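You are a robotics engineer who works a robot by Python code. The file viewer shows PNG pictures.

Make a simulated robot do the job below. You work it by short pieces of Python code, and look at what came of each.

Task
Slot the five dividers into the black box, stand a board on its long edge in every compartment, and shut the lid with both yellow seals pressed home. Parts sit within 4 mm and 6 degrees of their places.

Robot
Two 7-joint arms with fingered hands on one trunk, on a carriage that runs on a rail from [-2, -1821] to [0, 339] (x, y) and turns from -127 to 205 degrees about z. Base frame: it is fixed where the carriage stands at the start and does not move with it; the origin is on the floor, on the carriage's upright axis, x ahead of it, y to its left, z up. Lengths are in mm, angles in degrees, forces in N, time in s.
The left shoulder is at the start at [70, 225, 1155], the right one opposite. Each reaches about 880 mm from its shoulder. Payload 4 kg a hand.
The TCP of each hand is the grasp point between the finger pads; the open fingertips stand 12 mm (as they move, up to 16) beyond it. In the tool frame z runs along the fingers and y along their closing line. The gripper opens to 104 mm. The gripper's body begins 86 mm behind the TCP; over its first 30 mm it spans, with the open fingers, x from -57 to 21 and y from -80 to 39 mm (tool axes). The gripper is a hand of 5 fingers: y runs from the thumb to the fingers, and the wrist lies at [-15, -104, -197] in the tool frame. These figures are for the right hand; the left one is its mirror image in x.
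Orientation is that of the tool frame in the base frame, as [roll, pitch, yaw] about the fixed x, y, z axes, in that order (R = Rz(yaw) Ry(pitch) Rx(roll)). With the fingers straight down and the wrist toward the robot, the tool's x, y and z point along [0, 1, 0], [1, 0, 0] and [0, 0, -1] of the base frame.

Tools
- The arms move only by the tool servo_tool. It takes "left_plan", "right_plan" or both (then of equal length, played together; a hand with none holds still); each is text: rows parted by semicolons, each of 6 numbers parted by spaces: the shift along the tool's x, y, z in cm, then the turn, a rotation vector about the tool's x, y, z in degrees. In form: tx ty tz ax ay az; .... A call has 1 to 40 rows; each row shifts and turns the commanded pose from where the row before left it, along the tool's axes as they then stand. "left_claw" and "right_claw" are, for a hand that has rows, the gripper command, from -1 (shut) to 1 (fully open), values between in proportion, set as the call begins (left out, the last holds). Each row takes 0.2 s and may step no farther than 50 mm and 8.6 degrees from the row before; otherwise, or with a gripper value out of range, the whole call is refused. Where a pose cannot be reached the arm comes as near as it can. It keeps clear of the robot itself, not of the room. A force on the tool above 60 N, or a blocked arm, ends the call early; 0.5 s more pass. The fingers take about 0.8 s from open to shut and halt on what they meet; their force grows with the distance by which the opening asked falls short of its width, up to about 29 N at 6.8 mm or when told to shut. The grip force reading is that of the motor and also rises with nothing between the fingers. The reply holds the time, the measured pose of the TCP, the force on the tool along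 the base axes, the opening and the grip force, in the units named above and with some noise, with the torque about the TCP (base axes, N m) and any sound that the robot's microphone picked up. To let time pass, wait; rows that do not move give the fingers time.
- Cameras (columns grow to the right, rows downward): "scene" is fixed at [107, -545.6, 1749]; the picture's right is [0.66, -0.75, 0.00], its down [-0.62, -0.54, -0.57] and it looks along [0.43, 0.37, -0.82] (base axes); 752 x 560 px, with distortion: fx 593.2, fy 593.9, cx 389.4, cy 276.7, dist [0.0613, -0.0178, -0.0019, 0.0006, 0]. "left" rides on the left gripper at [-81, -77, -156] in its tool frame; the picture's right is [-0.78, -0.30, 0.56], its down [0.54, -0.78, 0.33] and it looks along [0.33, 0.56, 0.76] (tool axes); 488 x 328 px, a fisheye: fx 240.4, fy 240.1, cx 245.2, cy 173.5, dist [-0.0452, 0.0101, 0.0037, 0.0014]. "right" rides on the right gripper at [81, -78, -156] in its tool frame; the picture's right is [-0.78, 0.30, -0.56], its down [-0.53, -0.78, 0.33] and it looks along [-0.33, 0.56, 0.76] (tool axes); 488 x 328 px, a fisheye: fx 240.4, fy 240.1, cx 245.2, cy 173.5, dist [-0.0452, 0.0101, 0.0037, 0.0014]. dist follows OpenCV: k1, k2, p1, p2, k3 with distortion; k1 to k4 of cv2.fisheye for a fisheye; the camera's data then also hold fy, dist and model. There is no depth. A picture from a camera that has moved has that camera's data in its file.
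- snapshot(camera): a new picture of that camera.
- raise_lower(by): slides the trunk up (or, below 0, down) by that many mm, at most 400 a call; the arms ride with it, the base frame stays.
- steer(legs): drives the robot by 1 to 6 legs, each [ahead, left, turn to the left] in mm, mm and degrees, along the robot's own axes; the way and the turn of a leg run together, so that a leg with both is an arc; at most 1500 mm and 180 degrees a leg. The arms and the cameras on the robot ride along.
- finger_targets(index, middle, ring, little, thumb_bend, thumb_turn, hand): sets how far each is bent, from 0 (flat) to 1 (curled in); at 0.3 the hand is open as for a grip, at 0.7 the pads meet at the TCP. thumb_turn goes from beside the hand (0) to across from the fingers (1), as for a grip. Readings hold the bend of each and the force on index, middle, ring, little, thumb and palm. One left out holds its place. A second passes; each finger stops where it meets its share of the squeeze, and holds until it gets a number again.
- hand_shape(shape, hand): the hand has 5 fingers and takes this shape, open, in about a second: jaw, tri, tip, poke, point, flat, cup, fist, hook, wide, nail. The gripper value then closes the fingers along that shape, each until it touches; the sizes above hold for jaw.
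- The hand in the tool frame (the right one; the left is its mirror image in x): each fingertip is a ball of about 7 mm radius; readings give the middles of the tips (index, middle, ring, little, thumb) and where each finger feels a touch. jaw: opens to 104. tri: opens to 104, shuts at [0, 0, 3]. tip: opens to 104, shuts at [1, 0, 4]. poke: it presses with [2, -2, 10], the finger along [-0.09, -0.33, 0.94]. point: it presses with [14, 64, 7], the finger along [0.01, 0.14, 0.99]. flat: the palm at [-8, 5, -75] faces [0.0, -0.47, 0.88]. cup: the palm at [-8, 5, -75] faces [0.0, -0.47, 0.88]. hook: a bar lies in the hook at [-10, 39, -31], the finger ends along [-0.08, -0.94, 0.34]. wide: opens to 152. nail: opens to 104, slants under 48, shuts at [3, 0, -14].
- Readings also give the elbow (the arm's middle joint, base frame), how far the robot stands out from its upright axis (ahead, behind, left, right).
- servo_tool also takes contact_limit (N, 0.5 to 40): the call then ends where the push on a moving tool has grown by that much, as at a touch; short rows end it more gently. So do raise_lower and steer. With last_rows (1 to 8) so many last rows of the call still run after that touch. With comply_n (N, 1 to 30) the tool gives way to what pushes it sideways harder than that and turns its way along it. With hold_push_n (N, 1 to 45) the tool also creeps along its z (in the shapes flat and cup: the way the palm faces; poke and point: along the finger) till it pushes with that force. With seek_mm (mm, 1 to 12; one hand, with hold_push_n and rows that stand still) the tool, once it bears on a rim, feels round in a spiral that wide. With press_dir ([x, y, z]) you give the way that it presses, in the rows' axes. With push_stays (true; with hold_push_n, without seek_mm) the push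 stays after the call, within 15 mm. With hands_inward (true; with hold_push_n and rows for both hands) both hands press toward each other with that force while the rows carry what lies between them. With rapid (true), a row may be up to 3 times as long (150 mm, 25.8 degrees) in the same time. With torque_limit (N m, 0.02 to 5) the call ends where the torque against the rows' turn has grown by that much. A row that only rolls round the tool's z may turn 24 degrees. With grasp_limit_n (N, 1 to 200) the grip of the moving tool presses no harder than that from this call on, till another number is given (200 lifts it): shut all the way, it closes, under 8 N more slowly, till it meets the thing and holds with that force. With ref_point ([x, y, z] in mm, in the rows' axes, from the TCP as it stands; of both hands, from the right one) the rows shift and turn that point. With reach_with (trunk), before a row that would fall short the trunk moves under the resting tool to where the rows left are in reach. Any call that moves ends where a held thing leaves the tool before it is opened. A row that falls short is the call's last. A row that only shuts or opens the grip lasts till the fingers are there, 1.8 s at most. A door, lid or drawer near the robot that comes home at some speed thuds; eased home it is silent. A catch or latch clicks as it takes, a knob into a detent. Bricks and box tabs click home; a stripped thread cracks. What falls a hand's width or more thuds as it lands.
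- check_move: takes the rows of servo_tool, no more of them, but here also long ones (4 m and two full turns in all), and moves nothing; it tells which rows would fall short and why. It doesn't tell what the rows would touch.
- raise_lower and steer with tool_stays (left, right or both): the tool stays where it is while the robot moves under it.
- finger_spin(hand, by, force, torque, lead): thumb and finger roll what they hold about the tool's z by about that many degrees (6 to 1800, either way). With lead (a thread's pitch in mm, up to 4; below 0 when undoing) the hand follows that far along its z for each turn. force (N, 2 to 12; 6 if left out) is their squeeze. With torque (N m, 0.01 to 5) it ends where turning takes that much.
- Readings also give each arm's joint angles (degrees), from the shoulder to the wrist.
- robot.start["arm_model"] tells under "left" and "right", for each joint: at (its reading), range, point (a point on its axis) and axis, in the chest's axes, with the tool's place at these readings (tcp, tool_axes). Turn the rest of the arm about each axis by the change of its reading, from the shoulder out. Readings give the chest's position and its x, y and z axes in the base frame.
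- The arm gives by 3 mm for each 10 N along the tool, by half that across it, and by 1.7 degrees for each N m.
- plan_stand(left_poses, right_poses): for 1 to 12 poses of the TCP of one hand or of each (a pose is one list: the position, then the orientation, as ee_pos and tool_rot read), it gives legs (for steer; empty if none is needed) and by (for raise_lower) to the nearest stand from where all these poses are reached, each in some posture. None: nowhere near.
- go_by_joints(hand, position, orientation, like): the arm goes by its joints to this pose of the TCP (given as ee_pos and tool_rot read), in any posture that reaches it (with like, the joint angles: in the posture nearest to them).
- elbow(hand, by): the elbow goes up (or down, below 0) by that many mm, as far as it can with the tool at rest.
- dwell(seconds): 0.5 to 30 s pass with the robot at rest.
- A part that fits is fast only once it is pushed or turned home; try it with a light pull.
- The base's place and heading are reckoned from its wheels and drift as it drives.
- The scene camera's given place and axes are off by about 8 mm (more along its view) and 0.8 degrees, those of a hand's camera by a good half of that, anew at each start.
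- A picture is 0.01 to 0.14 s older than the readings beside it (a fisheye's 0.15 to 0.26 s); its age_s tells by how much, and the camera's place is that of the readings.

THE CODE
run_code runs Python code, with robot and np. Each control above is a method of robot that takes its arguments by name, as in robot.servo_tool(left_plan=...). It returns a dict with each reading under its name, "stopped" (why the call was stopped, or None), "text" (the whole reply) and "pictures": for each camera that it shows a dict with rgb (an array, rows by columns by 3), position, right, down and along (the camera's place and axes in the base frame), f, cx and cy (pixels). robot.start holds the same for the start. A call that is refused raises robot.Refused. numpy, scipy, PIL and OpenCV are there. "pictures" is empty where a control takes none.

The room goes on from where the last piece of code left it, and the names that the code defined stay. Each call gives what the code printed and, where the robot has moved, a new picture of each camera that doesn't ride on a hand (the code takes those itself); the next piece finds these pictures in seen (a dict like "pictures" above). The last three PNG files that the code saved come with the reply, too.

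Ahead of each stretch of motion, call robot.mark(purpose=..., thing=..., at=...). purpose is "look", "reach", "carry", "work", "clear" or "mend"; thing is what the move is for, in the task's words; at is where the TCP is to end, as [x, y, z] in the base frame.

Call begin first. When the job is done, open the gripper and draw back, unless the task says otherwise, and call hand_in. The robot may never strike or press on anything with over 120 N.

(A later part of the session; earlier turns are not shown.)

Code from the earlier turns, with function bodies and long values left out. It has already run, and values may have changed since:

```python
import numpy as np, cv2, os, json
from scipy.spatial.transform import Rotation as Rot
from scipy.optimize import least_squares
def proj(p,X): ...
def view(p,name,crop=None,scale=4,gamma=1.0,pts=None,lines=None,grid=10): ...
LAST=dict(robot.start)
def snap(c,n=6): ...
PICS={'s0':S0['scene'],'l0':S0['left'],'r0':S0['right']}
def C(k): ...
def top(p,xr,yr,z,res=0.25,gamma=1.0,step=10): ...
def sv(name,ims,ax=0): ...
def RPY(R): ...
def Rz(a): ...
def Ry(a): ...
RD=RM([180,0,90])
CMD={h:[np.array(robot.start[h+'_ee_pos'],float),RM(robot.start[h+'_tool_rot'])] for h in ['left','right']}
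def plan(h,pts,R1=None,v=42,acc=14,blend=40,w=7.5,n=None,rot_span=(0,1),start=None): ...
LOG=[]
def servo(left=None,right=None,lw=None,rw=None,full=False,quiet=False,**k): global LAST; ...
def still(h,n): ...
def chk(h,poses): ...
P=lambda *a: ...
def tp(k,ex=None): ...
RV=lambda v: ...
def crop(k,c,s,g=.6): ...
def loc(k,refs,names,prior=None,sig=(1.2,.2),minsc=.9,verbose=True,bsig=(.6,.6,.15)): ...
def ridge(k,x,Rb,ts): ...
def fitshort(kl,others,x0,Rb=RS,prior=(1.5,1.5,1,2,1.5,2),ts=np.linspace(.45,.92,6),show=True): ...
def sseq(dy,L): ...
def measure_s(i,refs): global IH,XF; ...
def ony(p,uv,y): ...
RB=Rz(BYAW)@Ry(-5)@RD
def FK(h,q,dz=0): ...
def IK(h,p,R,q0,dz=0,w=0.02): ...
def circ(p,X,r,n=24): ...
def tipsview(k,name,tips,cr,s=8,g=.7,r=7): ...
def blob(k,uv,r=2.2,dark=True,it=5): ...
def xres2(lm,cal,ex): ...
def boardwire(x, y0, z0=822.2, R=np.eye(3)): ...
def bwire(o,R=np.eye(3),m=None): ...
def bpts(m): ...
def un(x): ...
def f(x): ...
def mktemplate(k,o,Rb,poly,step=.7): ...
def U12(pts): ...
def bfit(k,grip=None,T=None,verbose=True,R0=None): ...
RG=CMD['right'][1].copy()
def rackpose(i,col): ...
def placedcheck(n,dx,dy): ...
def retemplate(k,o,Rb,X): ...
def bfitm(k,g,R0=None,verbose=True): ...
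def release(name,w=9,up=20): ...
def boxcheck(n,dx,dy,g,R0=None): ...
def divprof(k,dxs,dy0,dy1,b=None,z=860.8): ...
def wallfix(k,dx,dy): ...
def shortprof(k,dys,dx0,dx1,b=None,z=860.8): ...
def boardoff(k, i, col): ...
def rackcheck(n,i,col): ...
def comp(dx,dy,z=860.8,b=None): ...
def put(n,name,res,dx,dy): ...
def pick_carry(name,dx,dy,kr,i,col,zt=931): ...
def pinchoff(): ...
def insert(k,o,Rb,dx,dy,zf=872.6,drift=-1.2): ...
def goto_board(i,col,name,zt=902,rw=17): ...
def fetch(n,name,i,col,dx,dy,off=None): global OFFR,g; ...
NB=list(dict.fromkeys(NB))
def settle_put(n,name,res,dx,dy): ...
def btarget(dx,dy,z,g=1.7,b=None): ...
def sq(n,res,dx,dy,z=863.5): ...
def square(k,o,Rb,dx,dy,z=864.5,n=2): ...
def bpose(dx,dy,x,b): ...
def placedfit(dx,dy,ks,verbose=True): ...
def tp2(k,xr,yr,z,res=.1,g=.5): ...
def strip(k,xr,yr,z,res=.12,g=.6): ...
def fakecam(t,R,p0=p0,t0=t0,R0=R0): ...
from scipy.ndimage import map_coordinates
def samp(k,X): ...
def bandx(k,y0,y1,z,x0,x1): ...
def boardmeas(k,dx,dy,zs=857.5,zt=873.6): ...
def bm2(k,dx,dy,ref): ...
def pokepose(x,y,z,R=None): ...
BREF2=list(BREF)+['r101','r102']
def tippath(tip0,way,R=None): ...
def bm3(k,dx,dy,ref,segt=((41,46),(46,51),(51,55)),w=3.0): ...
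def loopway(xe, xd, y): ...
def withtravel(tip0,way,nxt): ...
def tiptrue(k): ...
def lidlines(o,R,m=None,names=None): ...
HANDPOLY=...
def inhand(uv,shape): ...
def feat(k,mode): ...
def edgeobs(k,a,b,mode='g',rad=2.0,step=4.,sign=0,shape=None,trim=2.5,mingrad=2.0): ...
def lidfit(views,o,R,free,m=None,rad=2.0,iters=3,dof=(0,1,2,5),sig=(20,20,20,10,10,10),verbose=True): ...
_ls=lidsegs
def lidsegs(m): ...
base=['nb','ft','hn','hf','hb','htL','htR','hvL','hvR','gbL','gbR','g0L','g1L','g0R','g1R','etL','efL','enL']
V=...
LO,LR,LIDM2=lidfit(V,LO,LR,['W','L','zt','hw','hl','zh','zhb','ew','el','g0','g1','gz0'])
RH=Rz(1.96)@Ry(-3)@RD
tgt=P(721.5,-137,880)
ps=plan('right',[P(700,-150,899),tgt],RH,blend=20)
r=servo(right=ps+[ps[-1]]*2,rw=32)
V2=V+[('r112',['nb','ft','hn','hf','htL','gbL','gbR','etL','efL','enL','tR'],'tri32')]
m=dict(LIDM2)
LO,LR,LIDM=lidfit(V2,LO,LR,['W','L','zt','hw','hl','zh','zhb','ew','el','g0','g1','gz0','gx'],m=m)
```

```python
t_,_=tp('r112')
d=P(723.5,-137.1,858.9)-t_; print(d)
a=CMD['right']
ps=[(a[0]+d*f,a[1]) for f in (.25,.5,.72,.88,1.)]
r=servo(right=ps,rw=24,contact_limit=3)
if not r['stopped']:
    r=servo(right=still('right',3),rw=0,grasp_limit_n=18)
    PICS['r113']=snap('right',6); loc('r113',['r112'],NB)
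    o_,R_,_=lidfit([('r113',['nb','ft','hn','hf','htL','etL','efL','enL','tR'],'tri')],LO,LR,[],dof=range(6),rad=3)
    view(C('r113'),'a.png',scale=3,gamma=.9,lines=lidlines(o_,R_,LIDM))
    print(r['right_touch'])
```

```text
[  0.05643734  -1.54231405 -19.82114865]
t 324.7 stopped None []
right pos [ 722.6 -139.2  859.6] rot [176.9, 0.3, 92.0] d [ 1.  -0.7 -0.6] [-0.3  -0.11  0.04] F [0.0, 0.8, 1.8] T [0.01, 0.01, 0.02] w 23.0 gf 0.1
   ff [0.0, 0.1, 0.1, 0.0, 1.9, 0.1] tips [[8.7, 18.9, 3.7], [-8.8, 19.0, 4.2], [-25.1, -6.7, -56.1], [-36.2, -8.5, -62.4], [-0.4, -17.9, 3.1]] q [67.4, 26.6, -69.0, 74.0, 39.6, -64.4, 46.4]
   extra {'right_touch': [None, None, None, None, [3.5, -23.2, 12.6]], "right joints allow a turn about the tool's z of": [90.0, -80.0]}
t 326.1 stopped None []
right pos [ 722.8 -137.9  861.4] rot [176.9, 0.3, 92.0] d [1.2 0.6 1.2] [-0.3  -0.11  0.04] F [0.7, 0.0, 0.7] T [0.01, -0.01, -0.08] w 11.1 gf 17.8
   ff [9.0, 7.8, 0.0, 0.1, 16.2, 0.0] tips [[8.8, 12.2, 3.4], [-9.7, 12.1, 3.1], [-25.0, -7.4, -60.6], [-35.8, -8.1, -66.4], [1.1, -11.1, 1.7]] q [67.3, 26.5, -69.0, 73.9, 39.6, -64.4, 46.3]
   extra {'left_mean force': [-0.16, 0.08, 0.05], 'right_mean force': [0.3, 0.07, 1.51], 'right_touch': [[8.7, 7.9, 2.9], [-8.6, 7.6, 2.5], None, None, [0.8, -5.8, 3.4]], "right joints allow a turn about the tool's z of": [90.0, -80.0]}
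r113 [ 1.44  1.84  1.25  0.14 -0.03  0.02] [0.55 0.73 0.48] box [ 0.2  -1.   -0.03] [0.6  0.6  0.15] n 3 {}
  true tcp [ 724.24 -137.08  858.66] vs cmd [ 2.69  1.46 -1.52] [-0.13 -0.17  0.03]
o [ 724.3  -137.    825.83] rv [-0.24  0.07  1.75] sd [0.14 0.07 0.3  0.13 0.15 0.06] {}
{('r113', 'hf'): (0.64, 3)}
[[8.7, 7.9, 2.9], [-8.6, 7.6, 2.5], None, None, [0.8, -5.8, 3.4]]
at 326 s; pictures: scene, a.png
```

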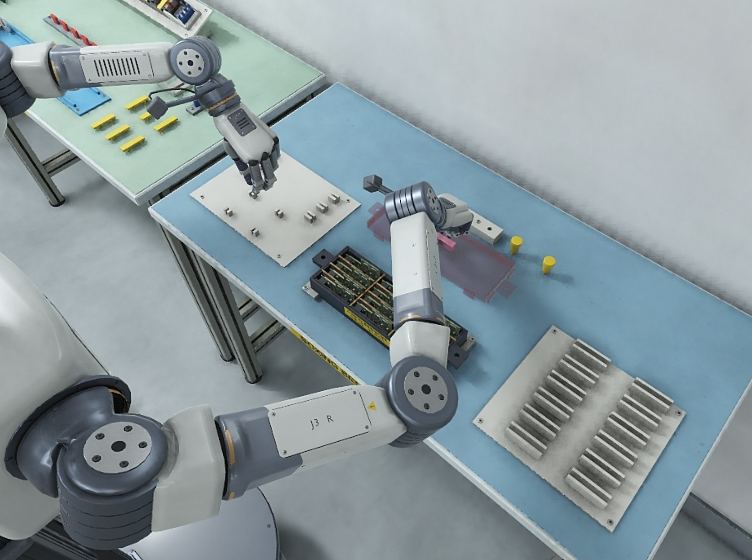

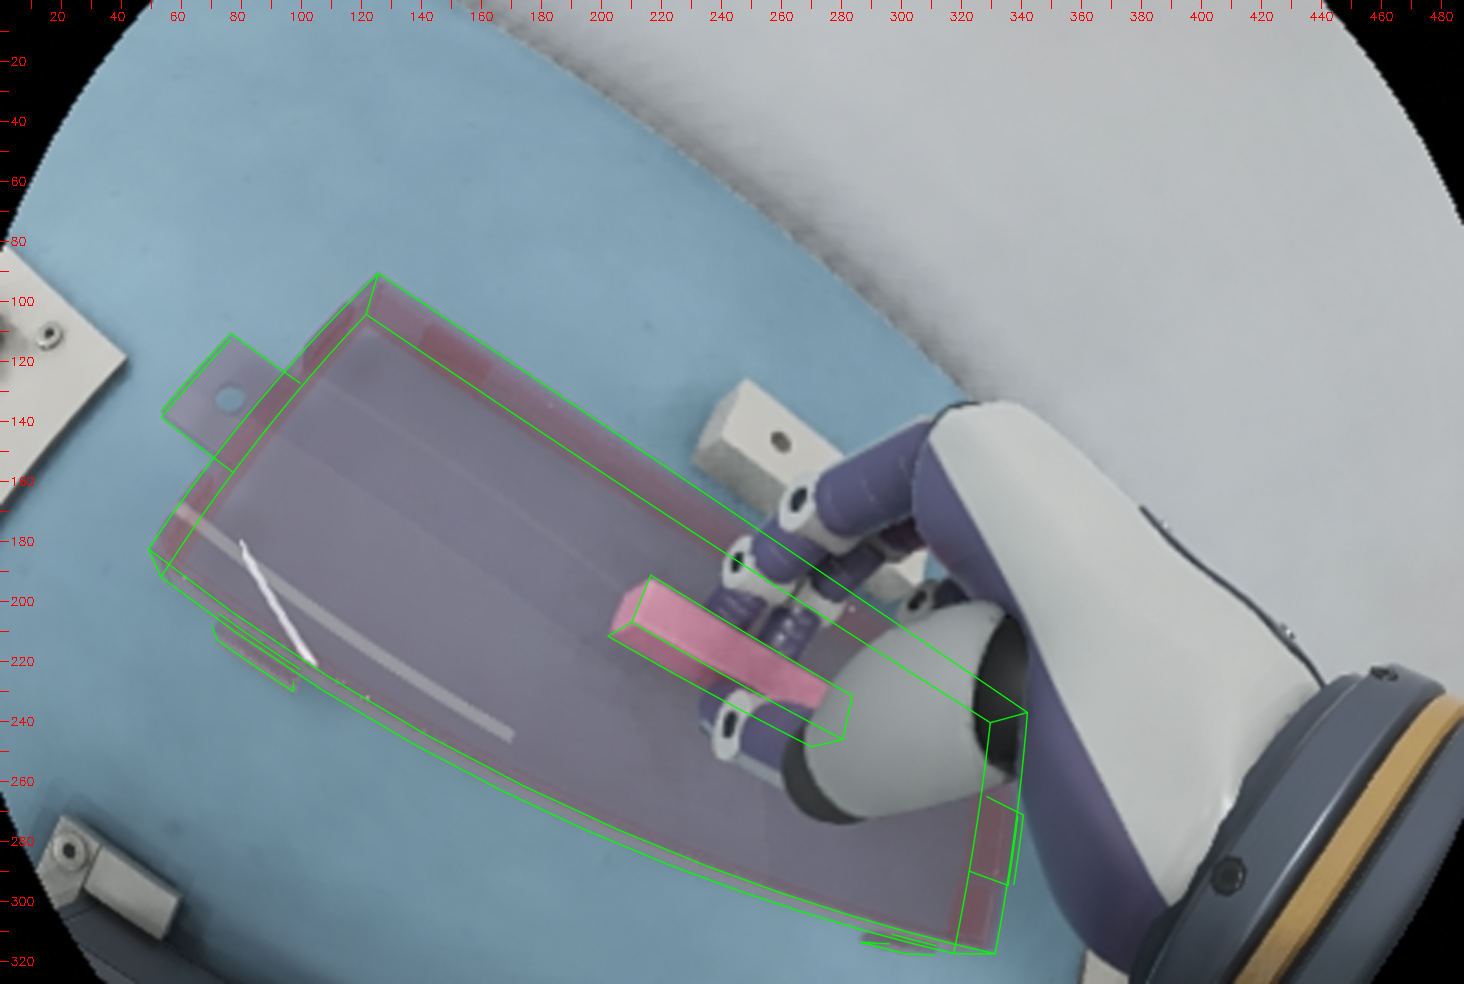

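```python
robot.mark(purpose='carry',thing='lid',at=[539,-162,895])
a=CMD['right']
ps=plan('right',[a[0]+P(0,0,35),a[0]+P(-45,-6,72)],Rz(0.1)@Ry(-3)@RD,acc=7,v=24,blend=25)
r=servo(right=ps+[ps[-1]]*2)
PICS['r114']=snap('right',6); loc('r114',['r112','r110','r111'],NB)
def carryguess(k0,o,R,k1):
    t0,R0=tp(k0); t1,R1=tp(k1); Q=R1@R0.T; return t1+Q@(o-t0),Q@R
og,Rg=carryguess('r113',o_,R_,'r114')
LE=['nb','ft','hn','hf','htL','etL','efL','enL','tR']
o4,R4,_=lidfit([('r114',LE,'tri')],og,Rg,[],dof=range(6),rad=5,iters=4)
view(C('r114'),'a.png',scale=3,gamma=.9,lines=lidlines(o4,R4,LIDM))
```

```text
t 328.4 stopped None []
right pos [ 677.9 -144.7  931. ] rot [176.8, 0.3, 90.1] d [ 1.3 -0.2 -1.2] [-0.3 -0.2  0. ] F [0.0, -0.1, -1.2] T [-0.02, 0.04, 0.01] w 10.5 gf 18.1
   ff [8.4, 7.7, 0.0, 0.1, 16.1, 0.0] tips [[8.8, 12.2, 3.4], [-8.2, 13.6, 3.7], [-24.8, -4.1, -65.1], [-37.1, -5.3, -70.8], [1.1, -11.1, 1.7]] q [71.0, 32.7, -66.8, 89.5, 42.2, -76.8, 51.9]
   extra {'left_mean force': [0.03, 0.15, -0.31], 'right_mean force': [0.06, 0.38, -2.15], 'right_touch': [[8.8, 8.1, 3.2], [-8.0, 8.2, 3.0], None, None, [0.6, -6.1, 2.8]], "right joints allow a turn about the tool's z of": [120.0, -120.0]}
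r114 [ 1.    1.1  -0.24  0.03 -0.07  0.31] [0.7  0.85 0.69] box [ 0.2  -1.   -0.03] [0.6  0.6  0.15] n 3 {'h1': [-0.5, -0.2]}
  true tcp [ 677.83 -143.    931.2 ] vs cmd [ 1.28  1.54 -0.98] [-0.31 -0.21  0.32]
o [ 683.17 -140.42  890.52] rv [ 0.76 -1.71  2.1 ] sd [0.15 0.11 0.3  0.15 0.16 0.07] {}
{('r114', 'hn'): (-0.33, 3), ('r114', 'htL'): (0.47, 2), ('r114', 'enL'): (0.37, 6)}
at 328 s; pictures: scene, a.png
```

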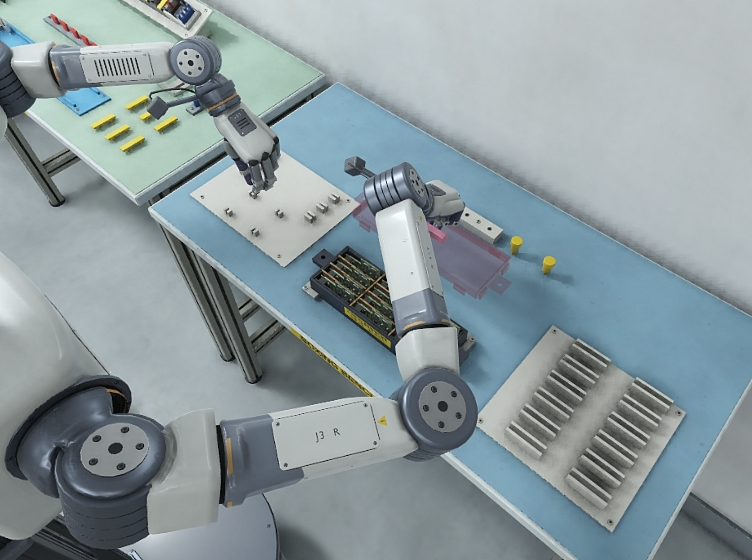

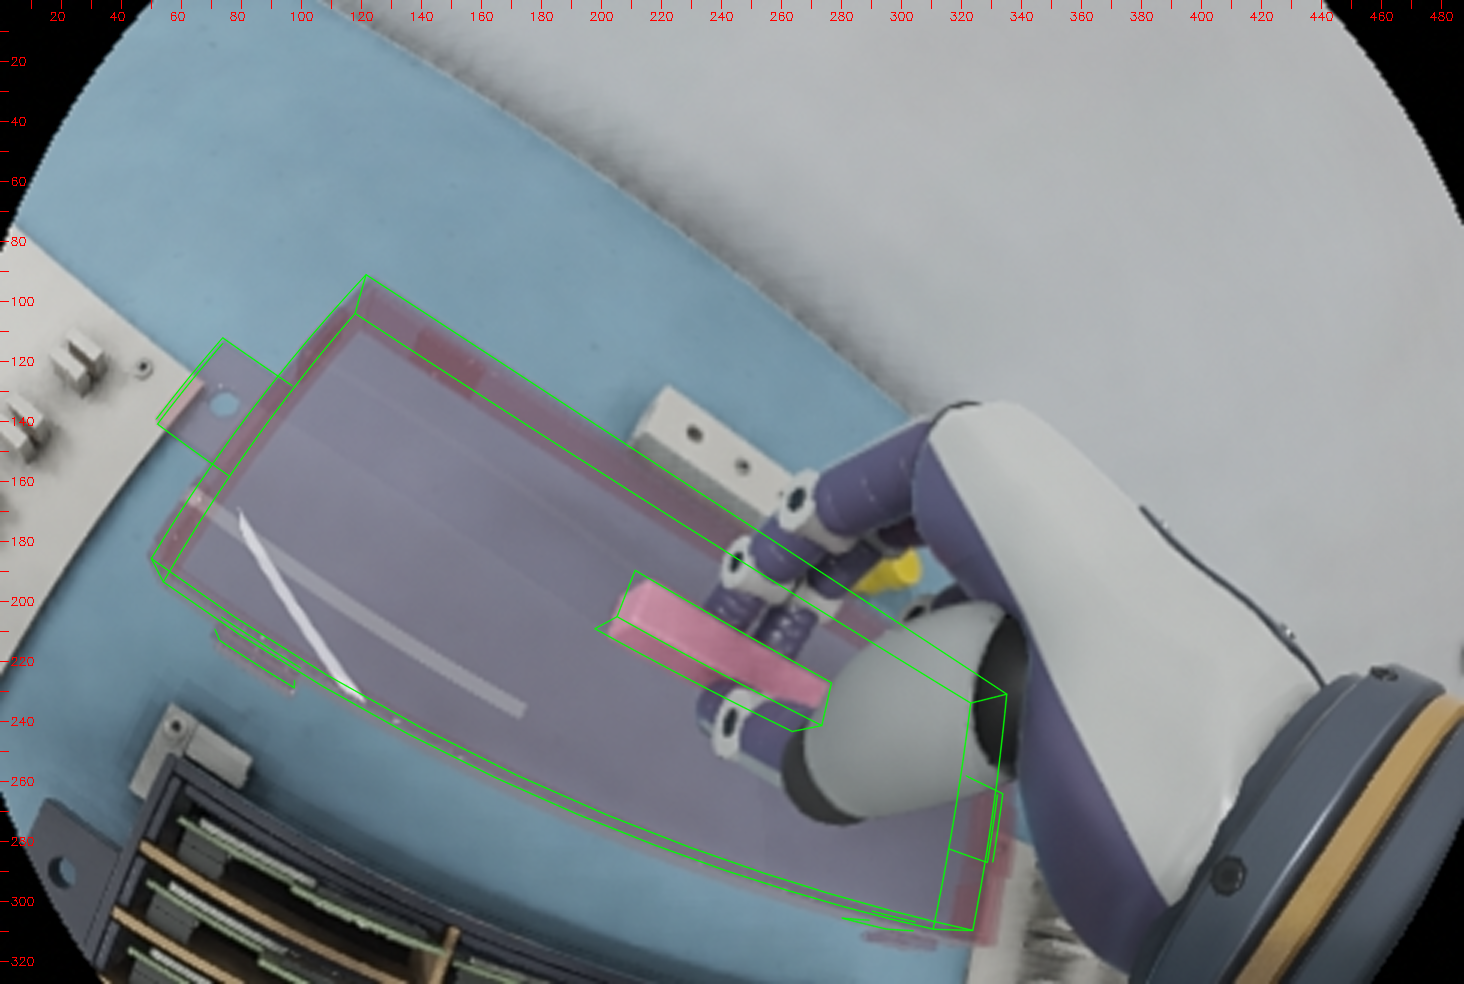

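```python
def lidfit2(views,o,R,m=None,rads=(6,3,1.5,1.2),psig=1.5,rsig=8,verbose=True):
    m=LIDM if m is None else m; S=lidsegs(m); hc=P(0,0,30.)
    h0=o+R@hc; R0=R.copy(); x=np.zeros(6)
    inner={'h':P(0,0,28),'e':None}
    cams={k:C(k) for k,_,_ in views}
    def un(z):
        RR=RV(z[3:])@R0; return h0+z[:3]-RR@hc,RR
    for rad in rads:
        o,R=un(x); ob=[]
        for k,names,shape in views:
            for n in names:
                a,b=o+S[n]@R.T
                ci=P(0,0,28) if n[0]=='h' else (P(0,158*(1 if n[-1]=='L' else -1),1.5) if n[0]=='e' else P(0,0,8))
                if n[0] not in 'he': ci=S[n].mean(0)*P(.8,.8,0)+P(0,0,10)
                q=proj(cams[k],[(a+b)/2,(a+b)/2+(b-a)/np.linalg.norm(b-a),o+R@ci]); dd=q[1]-q[0]; sg=np.sign(np.dot([-dd[1],dd[0]],q[2]-q[0]))
                e=edgeobs(k,a,b,'red',rad,shape=shape,sign=sg,mingrad=2.5)
                if e: ob.append((k,n,np.array([q[0] for q in e]),np.array([q[1] for q in e]),np.array([q[2] for q in e])))
        def res(z):
            oo,RR=un(z); out=[]
            for k,n,t,q,nn in ob:
                a,b=oo+S[n]@RR.T; out.append(((proj(cams[k],a+t[:,None]*(b-a))-q)*nn).sum(1))
            return out
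        def f(z):
            r=np.concatenate([a/np.sqrt(max(1,len(a)/8)) for a in res(z)])/(.2*max(1,rad/1.5))
            return np.r_[np.sign(r)*np.sqrt(np.log1p((r/1.5)**2))*1.5,z[:3]/psig,z[3:]/rsig]
        s=least_squares(f,x); x=s.x
    o,R=un(x)
    if verbose:
        sd=np.sqrt(np.diag(np.linalg.pinv(s.jac.T@s.jac)))
        print('o',o.round(2),'rv',np.degrees(Rot.from_matrix(R).as_rotvec()).round(2),'dh',x[:3].round(2),'sd',sd.round(2))
        print({(k,n):(round(float(np.median(r_)),2),len(r_)) for (k,n,*_),r_ in zip(ob,res(s.x))})
    return o,R
LE=['nb','ft','hf','hb','etL','efL','enL','tR','gbL','gbR']
print('table'); lidfit2([('r112',LE,'tri32')],LO,LR)
o3,R3=lidfit2([('r113',LE,'tri')],LO,LR)
og,Rg=carryguess('r113',o3,R3,'r114')
o4,R4=lidfit2([('r114',LE,'tri')],og,Rg)
view(C('r114'),'a.png',scale=3,gamma=.9,lines=lidlines(o4,R4,LIDM))
PICS['s114']=snap('scene',6)
view(C('s114'),'b.png',crop=(330,160,560,320),scale=6,gamma=1.1,lines=lidlines(o4,R4,LIDM))
```

```text
table
o [ 723.96 -136.64  824.48] rv [-0.34 -0.12  1.86] dh [ 0.16  0.6  -0.4 ] sd [0.07 0.25 0.1  0.12 0.16 0.04]
{('r112', 'nb'): (-0.19, 57), ('r112', 'ft'): (0.05, 32), ('r112', 'hf'): (0.16, 14), ('r112', 'hb'): (-0.22, 9), ('r112', 'etL'): (0.03, 7), ('r112', 'efL'): (0.01, 6), ('r112', 'enL'): (-0.12, 6), ('r112', 'tR'): (-0.02, 11), ('r112', 'gbL'): (0.84, 3), ('r112', 'gbR'): (-0.3, 5)}
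o [ 724.94 -137.4   824.37] rv [0.49 0.53 2.07] dh [ 1.49 -0.59 -0.51] sd [0.12 0.28 0.26 0.18 0.18 0.07]
{('r113', 'nb'): (-0.04, 48), ('r113', 'ft'): (-0.01, 32), ('r113', 'hf'): (0.43, 2), ('r113', 'hb'): (-0.02, 5), ('r113', 'etL'): (-0.01, 7), ('r113', 'efL'): (0.02, 6), ('r113', 'enL'): (-0.21, 6), ('r113', 'gbL'): (0.72, 5)}
o [ 678.17 -142.74  897.17] rv [-0.14  0.79  1.07] dh [-0.22  0.94  0.25] sd [0.12 0.3  0.28 0.19 0.2  0.08]
{('r114', 'nb'): (-0.05, 50), ('r114', 'ft'): (0.13, 33), ('r114', 'hf'): (0.46, 3), ('r114', 'hb'): (-0.11, 5), ('r114', 'etL'): (0.04, 7), ('r114', 'efL'): (-0.03, 6), ('r114', 'enL'): (-0.26, 6), ('r114', 'gbL'): (0.74, 5)}
at 328 s; pictures: a.png, b.png
```

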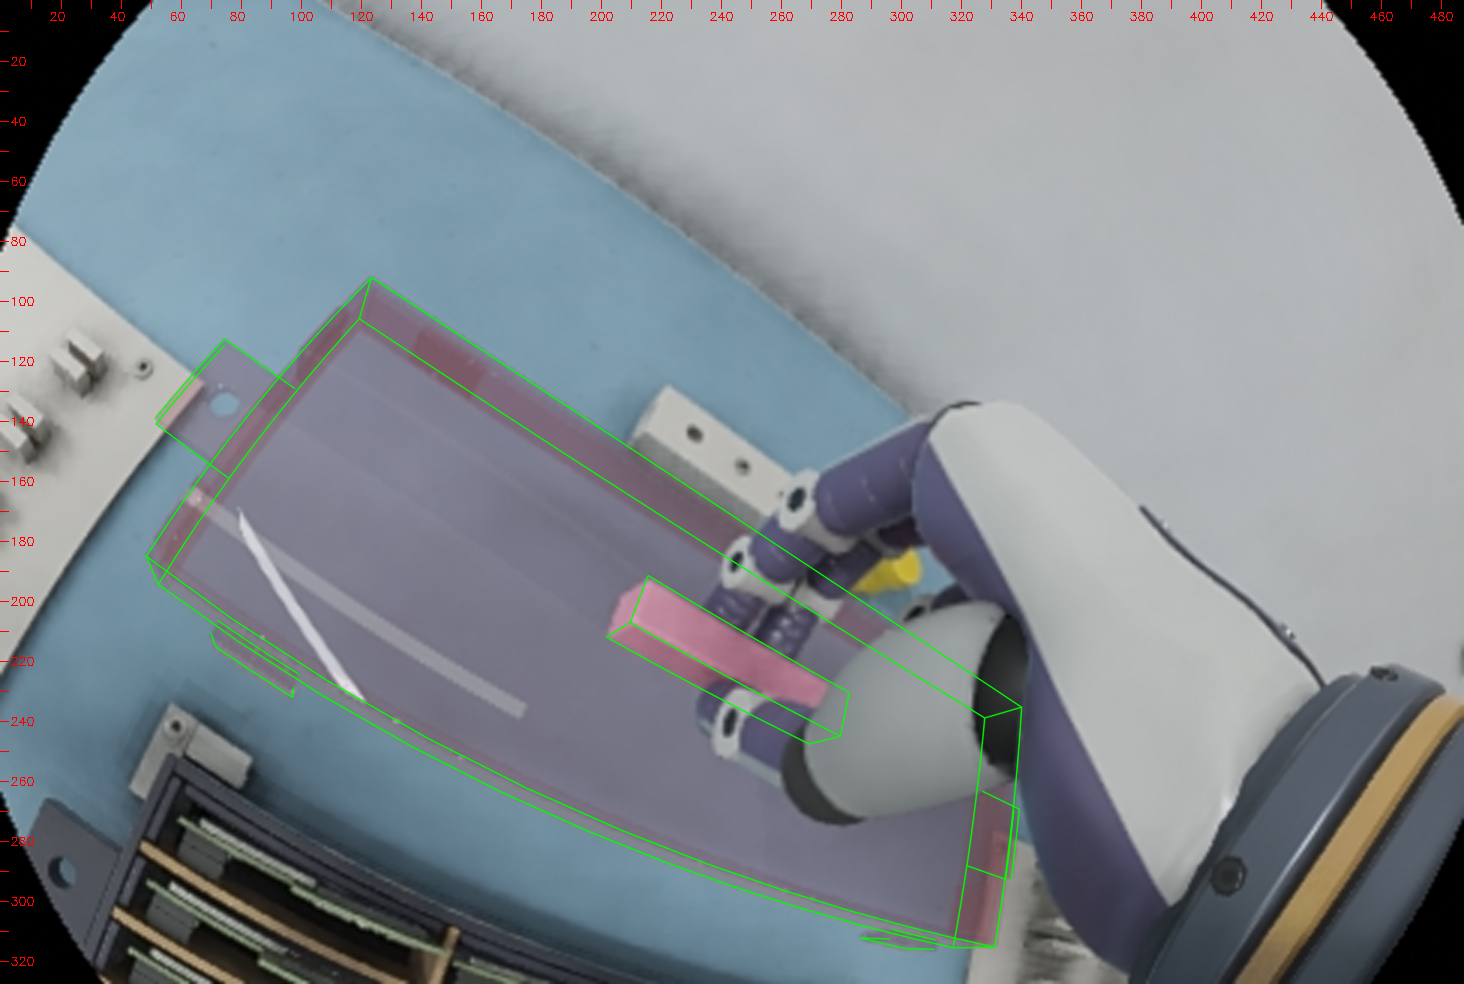

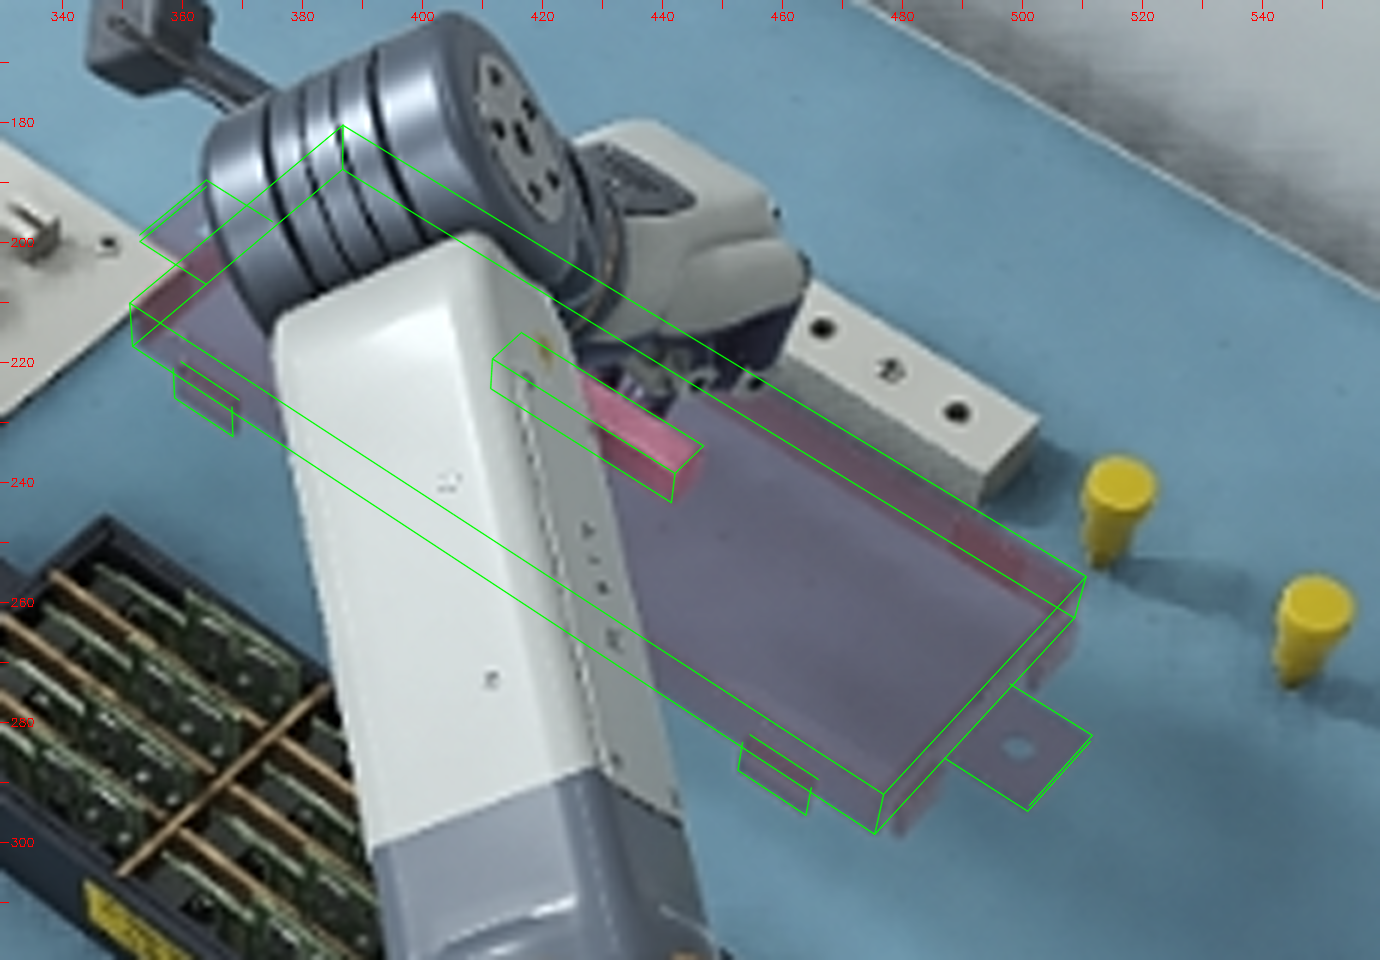

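```python
def lidmove(o,R,ot,Rt,k):
    t,Rh=tp(k); Q=Rt@R.T; tn=ot+Q@(t-o)
    return CMD['right'][0]+(tn-t),Q@CMD['right'][1]
LT=P(539.0,-162.2,880); LRT=Rz(0.1)
pt,Rt=lidmove(o4,R4,LT,LRT,'r114'); print(pt,RPY(Rt))
ps=plan('right',[pt+P(12,1,17),pt],Rt,acc=7,v=26,blend=14)
r=servo(right=ps+[ps[-1]]*2,contact_limit=None) if False else servo(right=ps+[ps[-1]]*3)
PICS['r115']=snap('right',8); PICS['s115']=snap('scene',8); PICS['l115']=snap('left',8)
loc('r115',['r110','r107','r109','r66','r71','r73','r111'],NB)
og,Rg=carryguess('r114',o4,R4,'r115')
o5,R5=lidfit2([('r115',LE,'tri')],og,Rg,rads=(3,1.5,1.2))
view(C('r115'),'a.png',scale=3,gamma=.8,lines=lidlines(o5,R5,LIDM))
view(C('s115'),'b.png',crop=(290,220,500,390),scale=6,gamma=.9,lines=lidlines(o5,R5,LIDM))
```

```text
[ 536.91606471 -164.07031985  914.99987628] [176.20960519  -0.14204626  89.13144671]
t 331.6 stopped None []
right pos [ 537.4 -163.6  914.6] rot [176.3, 0.0, 89.2] d [ 0.5  0.5 -0.4] [-0.14  0.09  0.07] F [-0.6, 0.6, -1.3] T [-0.03, -0.01, -0.01] w 10.5 gf 17.4
   ff [8.2, 8.2, 0.1, 0.0, 16.3, 0.1] tips [[8.8, 12.2, 3.4], [-8.3, 12.7, 2.9], [-24.8, -4.1, -65.1], [-37.1, -5.3, -70.8], [1.1, -11.1, 1.7]] q [62.9, 47.8, -67.0, 121.8, 37.9, -85.6, 67.4]
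   extra {'left_mean force': [-0.13, -0.19, 0.19], 'right_mean force': [-0.11, -0.16, -1.62], 'right_touch': [[8.6, 7.9, 2.6], [-7.6, 8.7, 2.4], None, None, [1.5, -6.8, 3.2]], "right joints allow a turn about the tool's z of": [100.0, -230.0]}
r115 [-0.84  0.67  0.33  0.16 -0.03 -0.08] [0.22 0.33 0.26] box [-0.23 -0.51  0.13] [0.22 0.23 0.07] n 17 {'kFR': [-0.5, 0.0], 'boxFR': [-0.2, -2.2], 'earRc2': [0.6, 0.1], 'kNRe': [-0.1, -0.6]}
  true tcp [ 538.79 -163.82  914.33] vs cmd [ 1.87  0.25 -0.67] [ 0.04 -0.06  0.04]
o [ 538.89 -163.5   880.6 ] rv [-0.02  0.36 -0.34] dh [-0.51 -0.02  0.29] sd [0.14 0.27 0.29 0.18 0.16 0.08]
{('r115', 'nb'): (-0.01, 21), ('r115', 'ft'): (-0.03, 33), ('r115', 'hf'): (0.17, 3), ('r115', 'hb'): (-0.1, 5), ('r115', 'etL'): (0.04, 7), ('r115', 'efL'): (0.11, 6), ('r115', 'enL'): (-0.23, 5), ('r115', 'gbL'): (0.5, 5)}
at 332 s; pictures: scene, a.png, b.png
```

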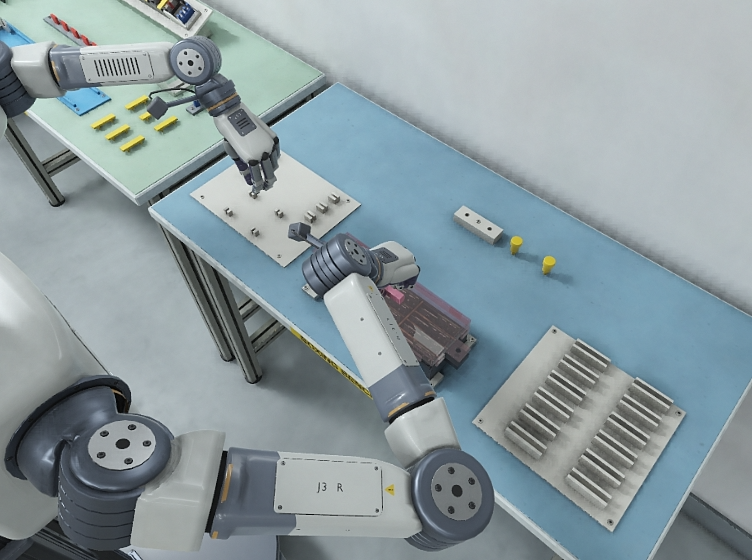

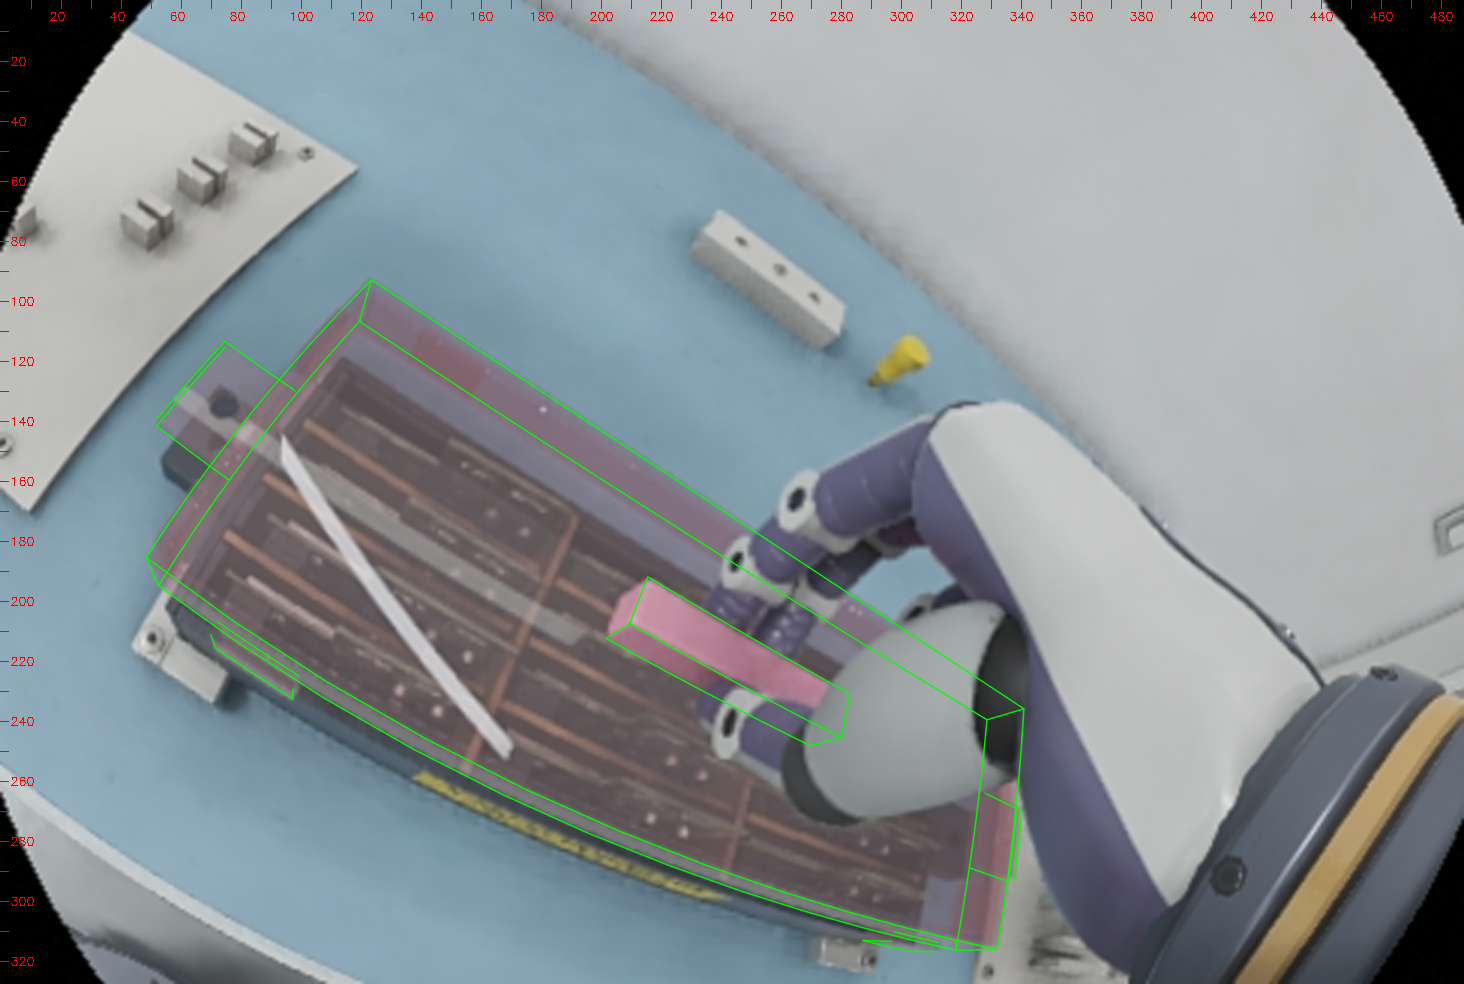

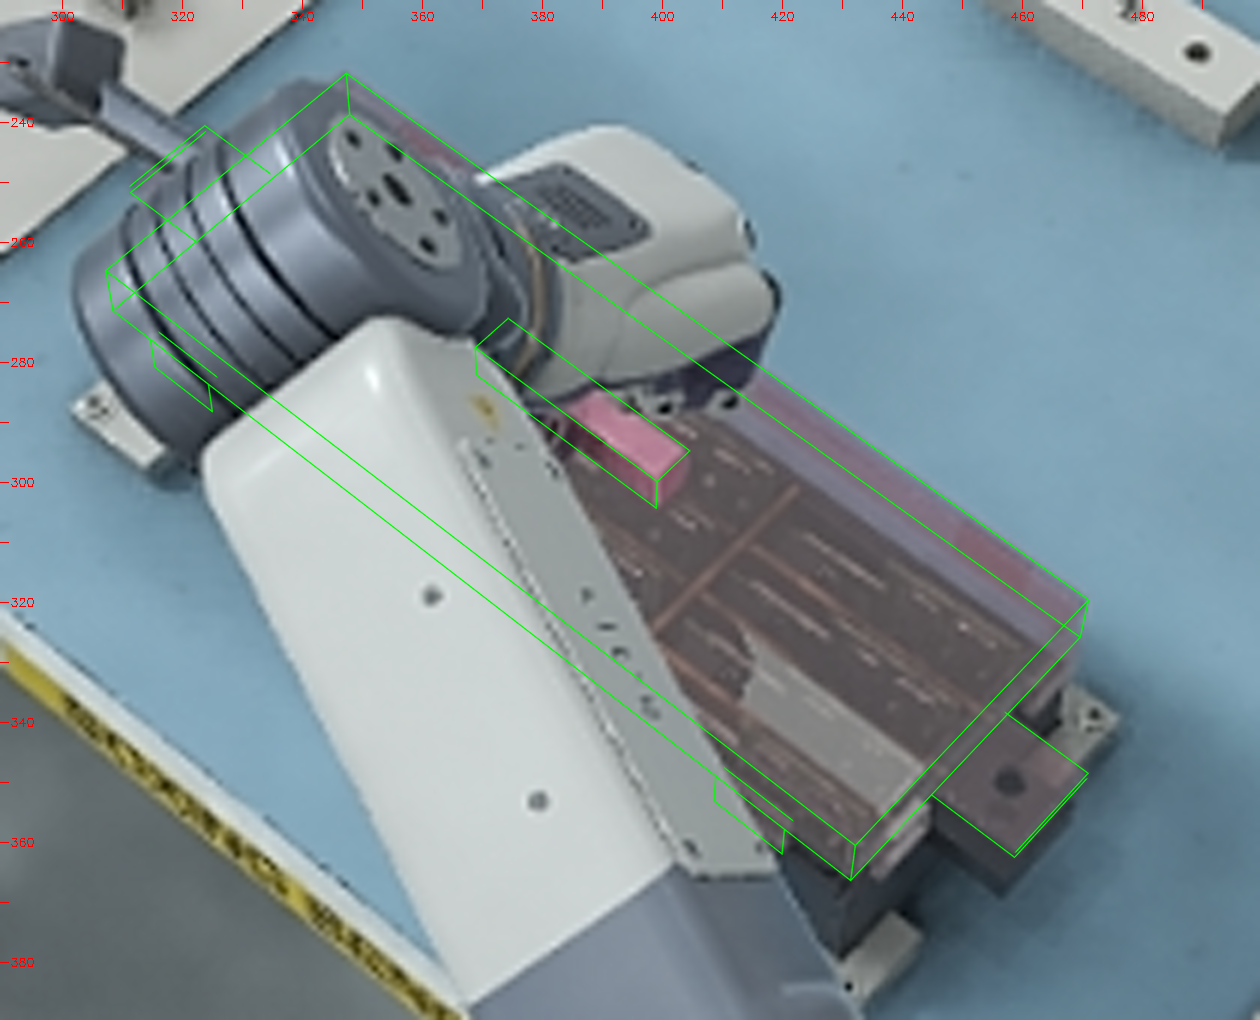

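```python
LT=P(539.3,-162.2,869.5); LRT=Rz(0.12)
pt,Rt=lidmove(o5,R5,LT,LRT,'r115'); print(pt-CMD['right'][0])
a=CMD['right']
ps=[(a[0]+(pt-a[0])*P(g,g,f),Rot.from_rotvec(Rot.from_matrix(Rt@a[1].T).as_rotvec()*g).as_matrix()@a[1]) for f,g in ((.2,.6),(.5,1),(.8,1),(1,1))]
r=servo(right=ps+[ps[-1]]*2,contact_limit=2.5)
PICS['r116']=snap('right',8); PICS['s116']=snap('scene',8); PICS['l116']=snap('left',8)
NBX=[n for n in NB if n not in ('boxFR','earRc','earRc2','gFR','gFL','boxFL','earL','earR')]
loc('r116',['r115','r107','r109','r71','r73'],NBX)
og,Rg=carryguess('r115',o5,R5,'r116')
o6,R6=lidfit2([('r116',LE,'tri')],og,Rg,rads=(3,1.5,1.2))
def boxlines(b=(-.6,-.3,0)):
    c=P(539.55+b[0],-161.95+b[1],860.8); R=Rz(.1+b[2]); W,L=50.7,142.65
    ls=[[(-W,-L,0),(-W,L,0),(W,L,0),(W,-L,0),(-W,-L,0)]]+[[(-15.7,s*L,.8),(-15.7,s*171,.8),(15.7,s*171,.8),(15.7,s*L,.8)] for s in (1,-1)]
    return [c+np.array(l)@R.T for l in ls]
view(C('r116'),'a.png',crop=(40,80,200,280),scale=6,gamma=.7,lines=boxlines())
view(C('r116'),'b.png',crop=(40,80,200,280),scale=6,gamma=.7,lines=lidlines(o6,R6,LIDM))
view(C('s116'),'c.png',crop=(400,300,490,390),scale=12,gamma=.7,lines=lidlines(o6,R6,LIDM,['bR','enR','efR','etR','nb']))
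```

```text
[  0.20200951   1.28974801 -11.10353979]
t 333.0 stopped None []
right pos [ 537.5 -164.1  904.4] rot [175.9, -0.4, 89.8] d [ 0.4 -1.3  0.5] [0.23 0.05 0.21] F [0.3, 0.8, -1.9] T [0.03, 0.0, -0.01] w 10.5 gf 18.4
   ff [8.2, 8.3, 0.1, 0.1, 16.5, 0.0] tips [[8.8, 12.2, 3.4], [-8.3, 12.7, 2.9], [-24.8, -4.1, -65.1], [-37.1, -5.3, -70.8], [1.1, -11.1, 1.7]] q [61.5, 48.0, -67.5, 121.5, 36.3, -83.7, 67.4]
   extra {'left_mean force': [-0.21, 0.19, -0.33], 'right_mean force': [-0.11, -0.1, -2.04], 'right_touch': [[9.4, 8.9, 3.8], [-8.3, 8.1, 2.6], None, None, [1.8, -6.3, 3.3]], "right joints allow a turn about the tool's z of": [100.0, -230.0]}
r116 [ 1.32  0.55  1.41  0.05 -0.04  0.03] [0.22 0.39 0.26] box [ 0.08 -0.18  0.07] [0.21 0.23 0.1 ] n 13 {'boxNL': [0.0, -1.4], 'labR': [1.2, 0.1], 'kNRe': [-0.4, 0.2]}
  true tcp [ 539.1  -162.61  903.54] vs cmd [ 1.99  0.17 -0.36] [0.2  0.05 0.21]
o [ 539.4  -162.68  869.77] rv [0.55 0.35 0.5 ] dh [ 0.18 -0.69 -0.05] sd [0.13 0.31 0.28 0.19 0.18 0.09]
{('r116', 'nb'): (-0.1, 36), ('r116', 'ft'): (0.01, 32), ('r116', 'hf'): (0.33, 2), ('r116', 'hb'): (-0.07, 5), ('r116', 'etL'): (0.02, 7), ('r116', 'efL'): (0.01, 6), ('r116', 'enL'): (-0.38, 5), ('r116', 'gbL'): (0.55, 4)}
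at 333 s; pictures: scene, a.png, b.png, c.png
```

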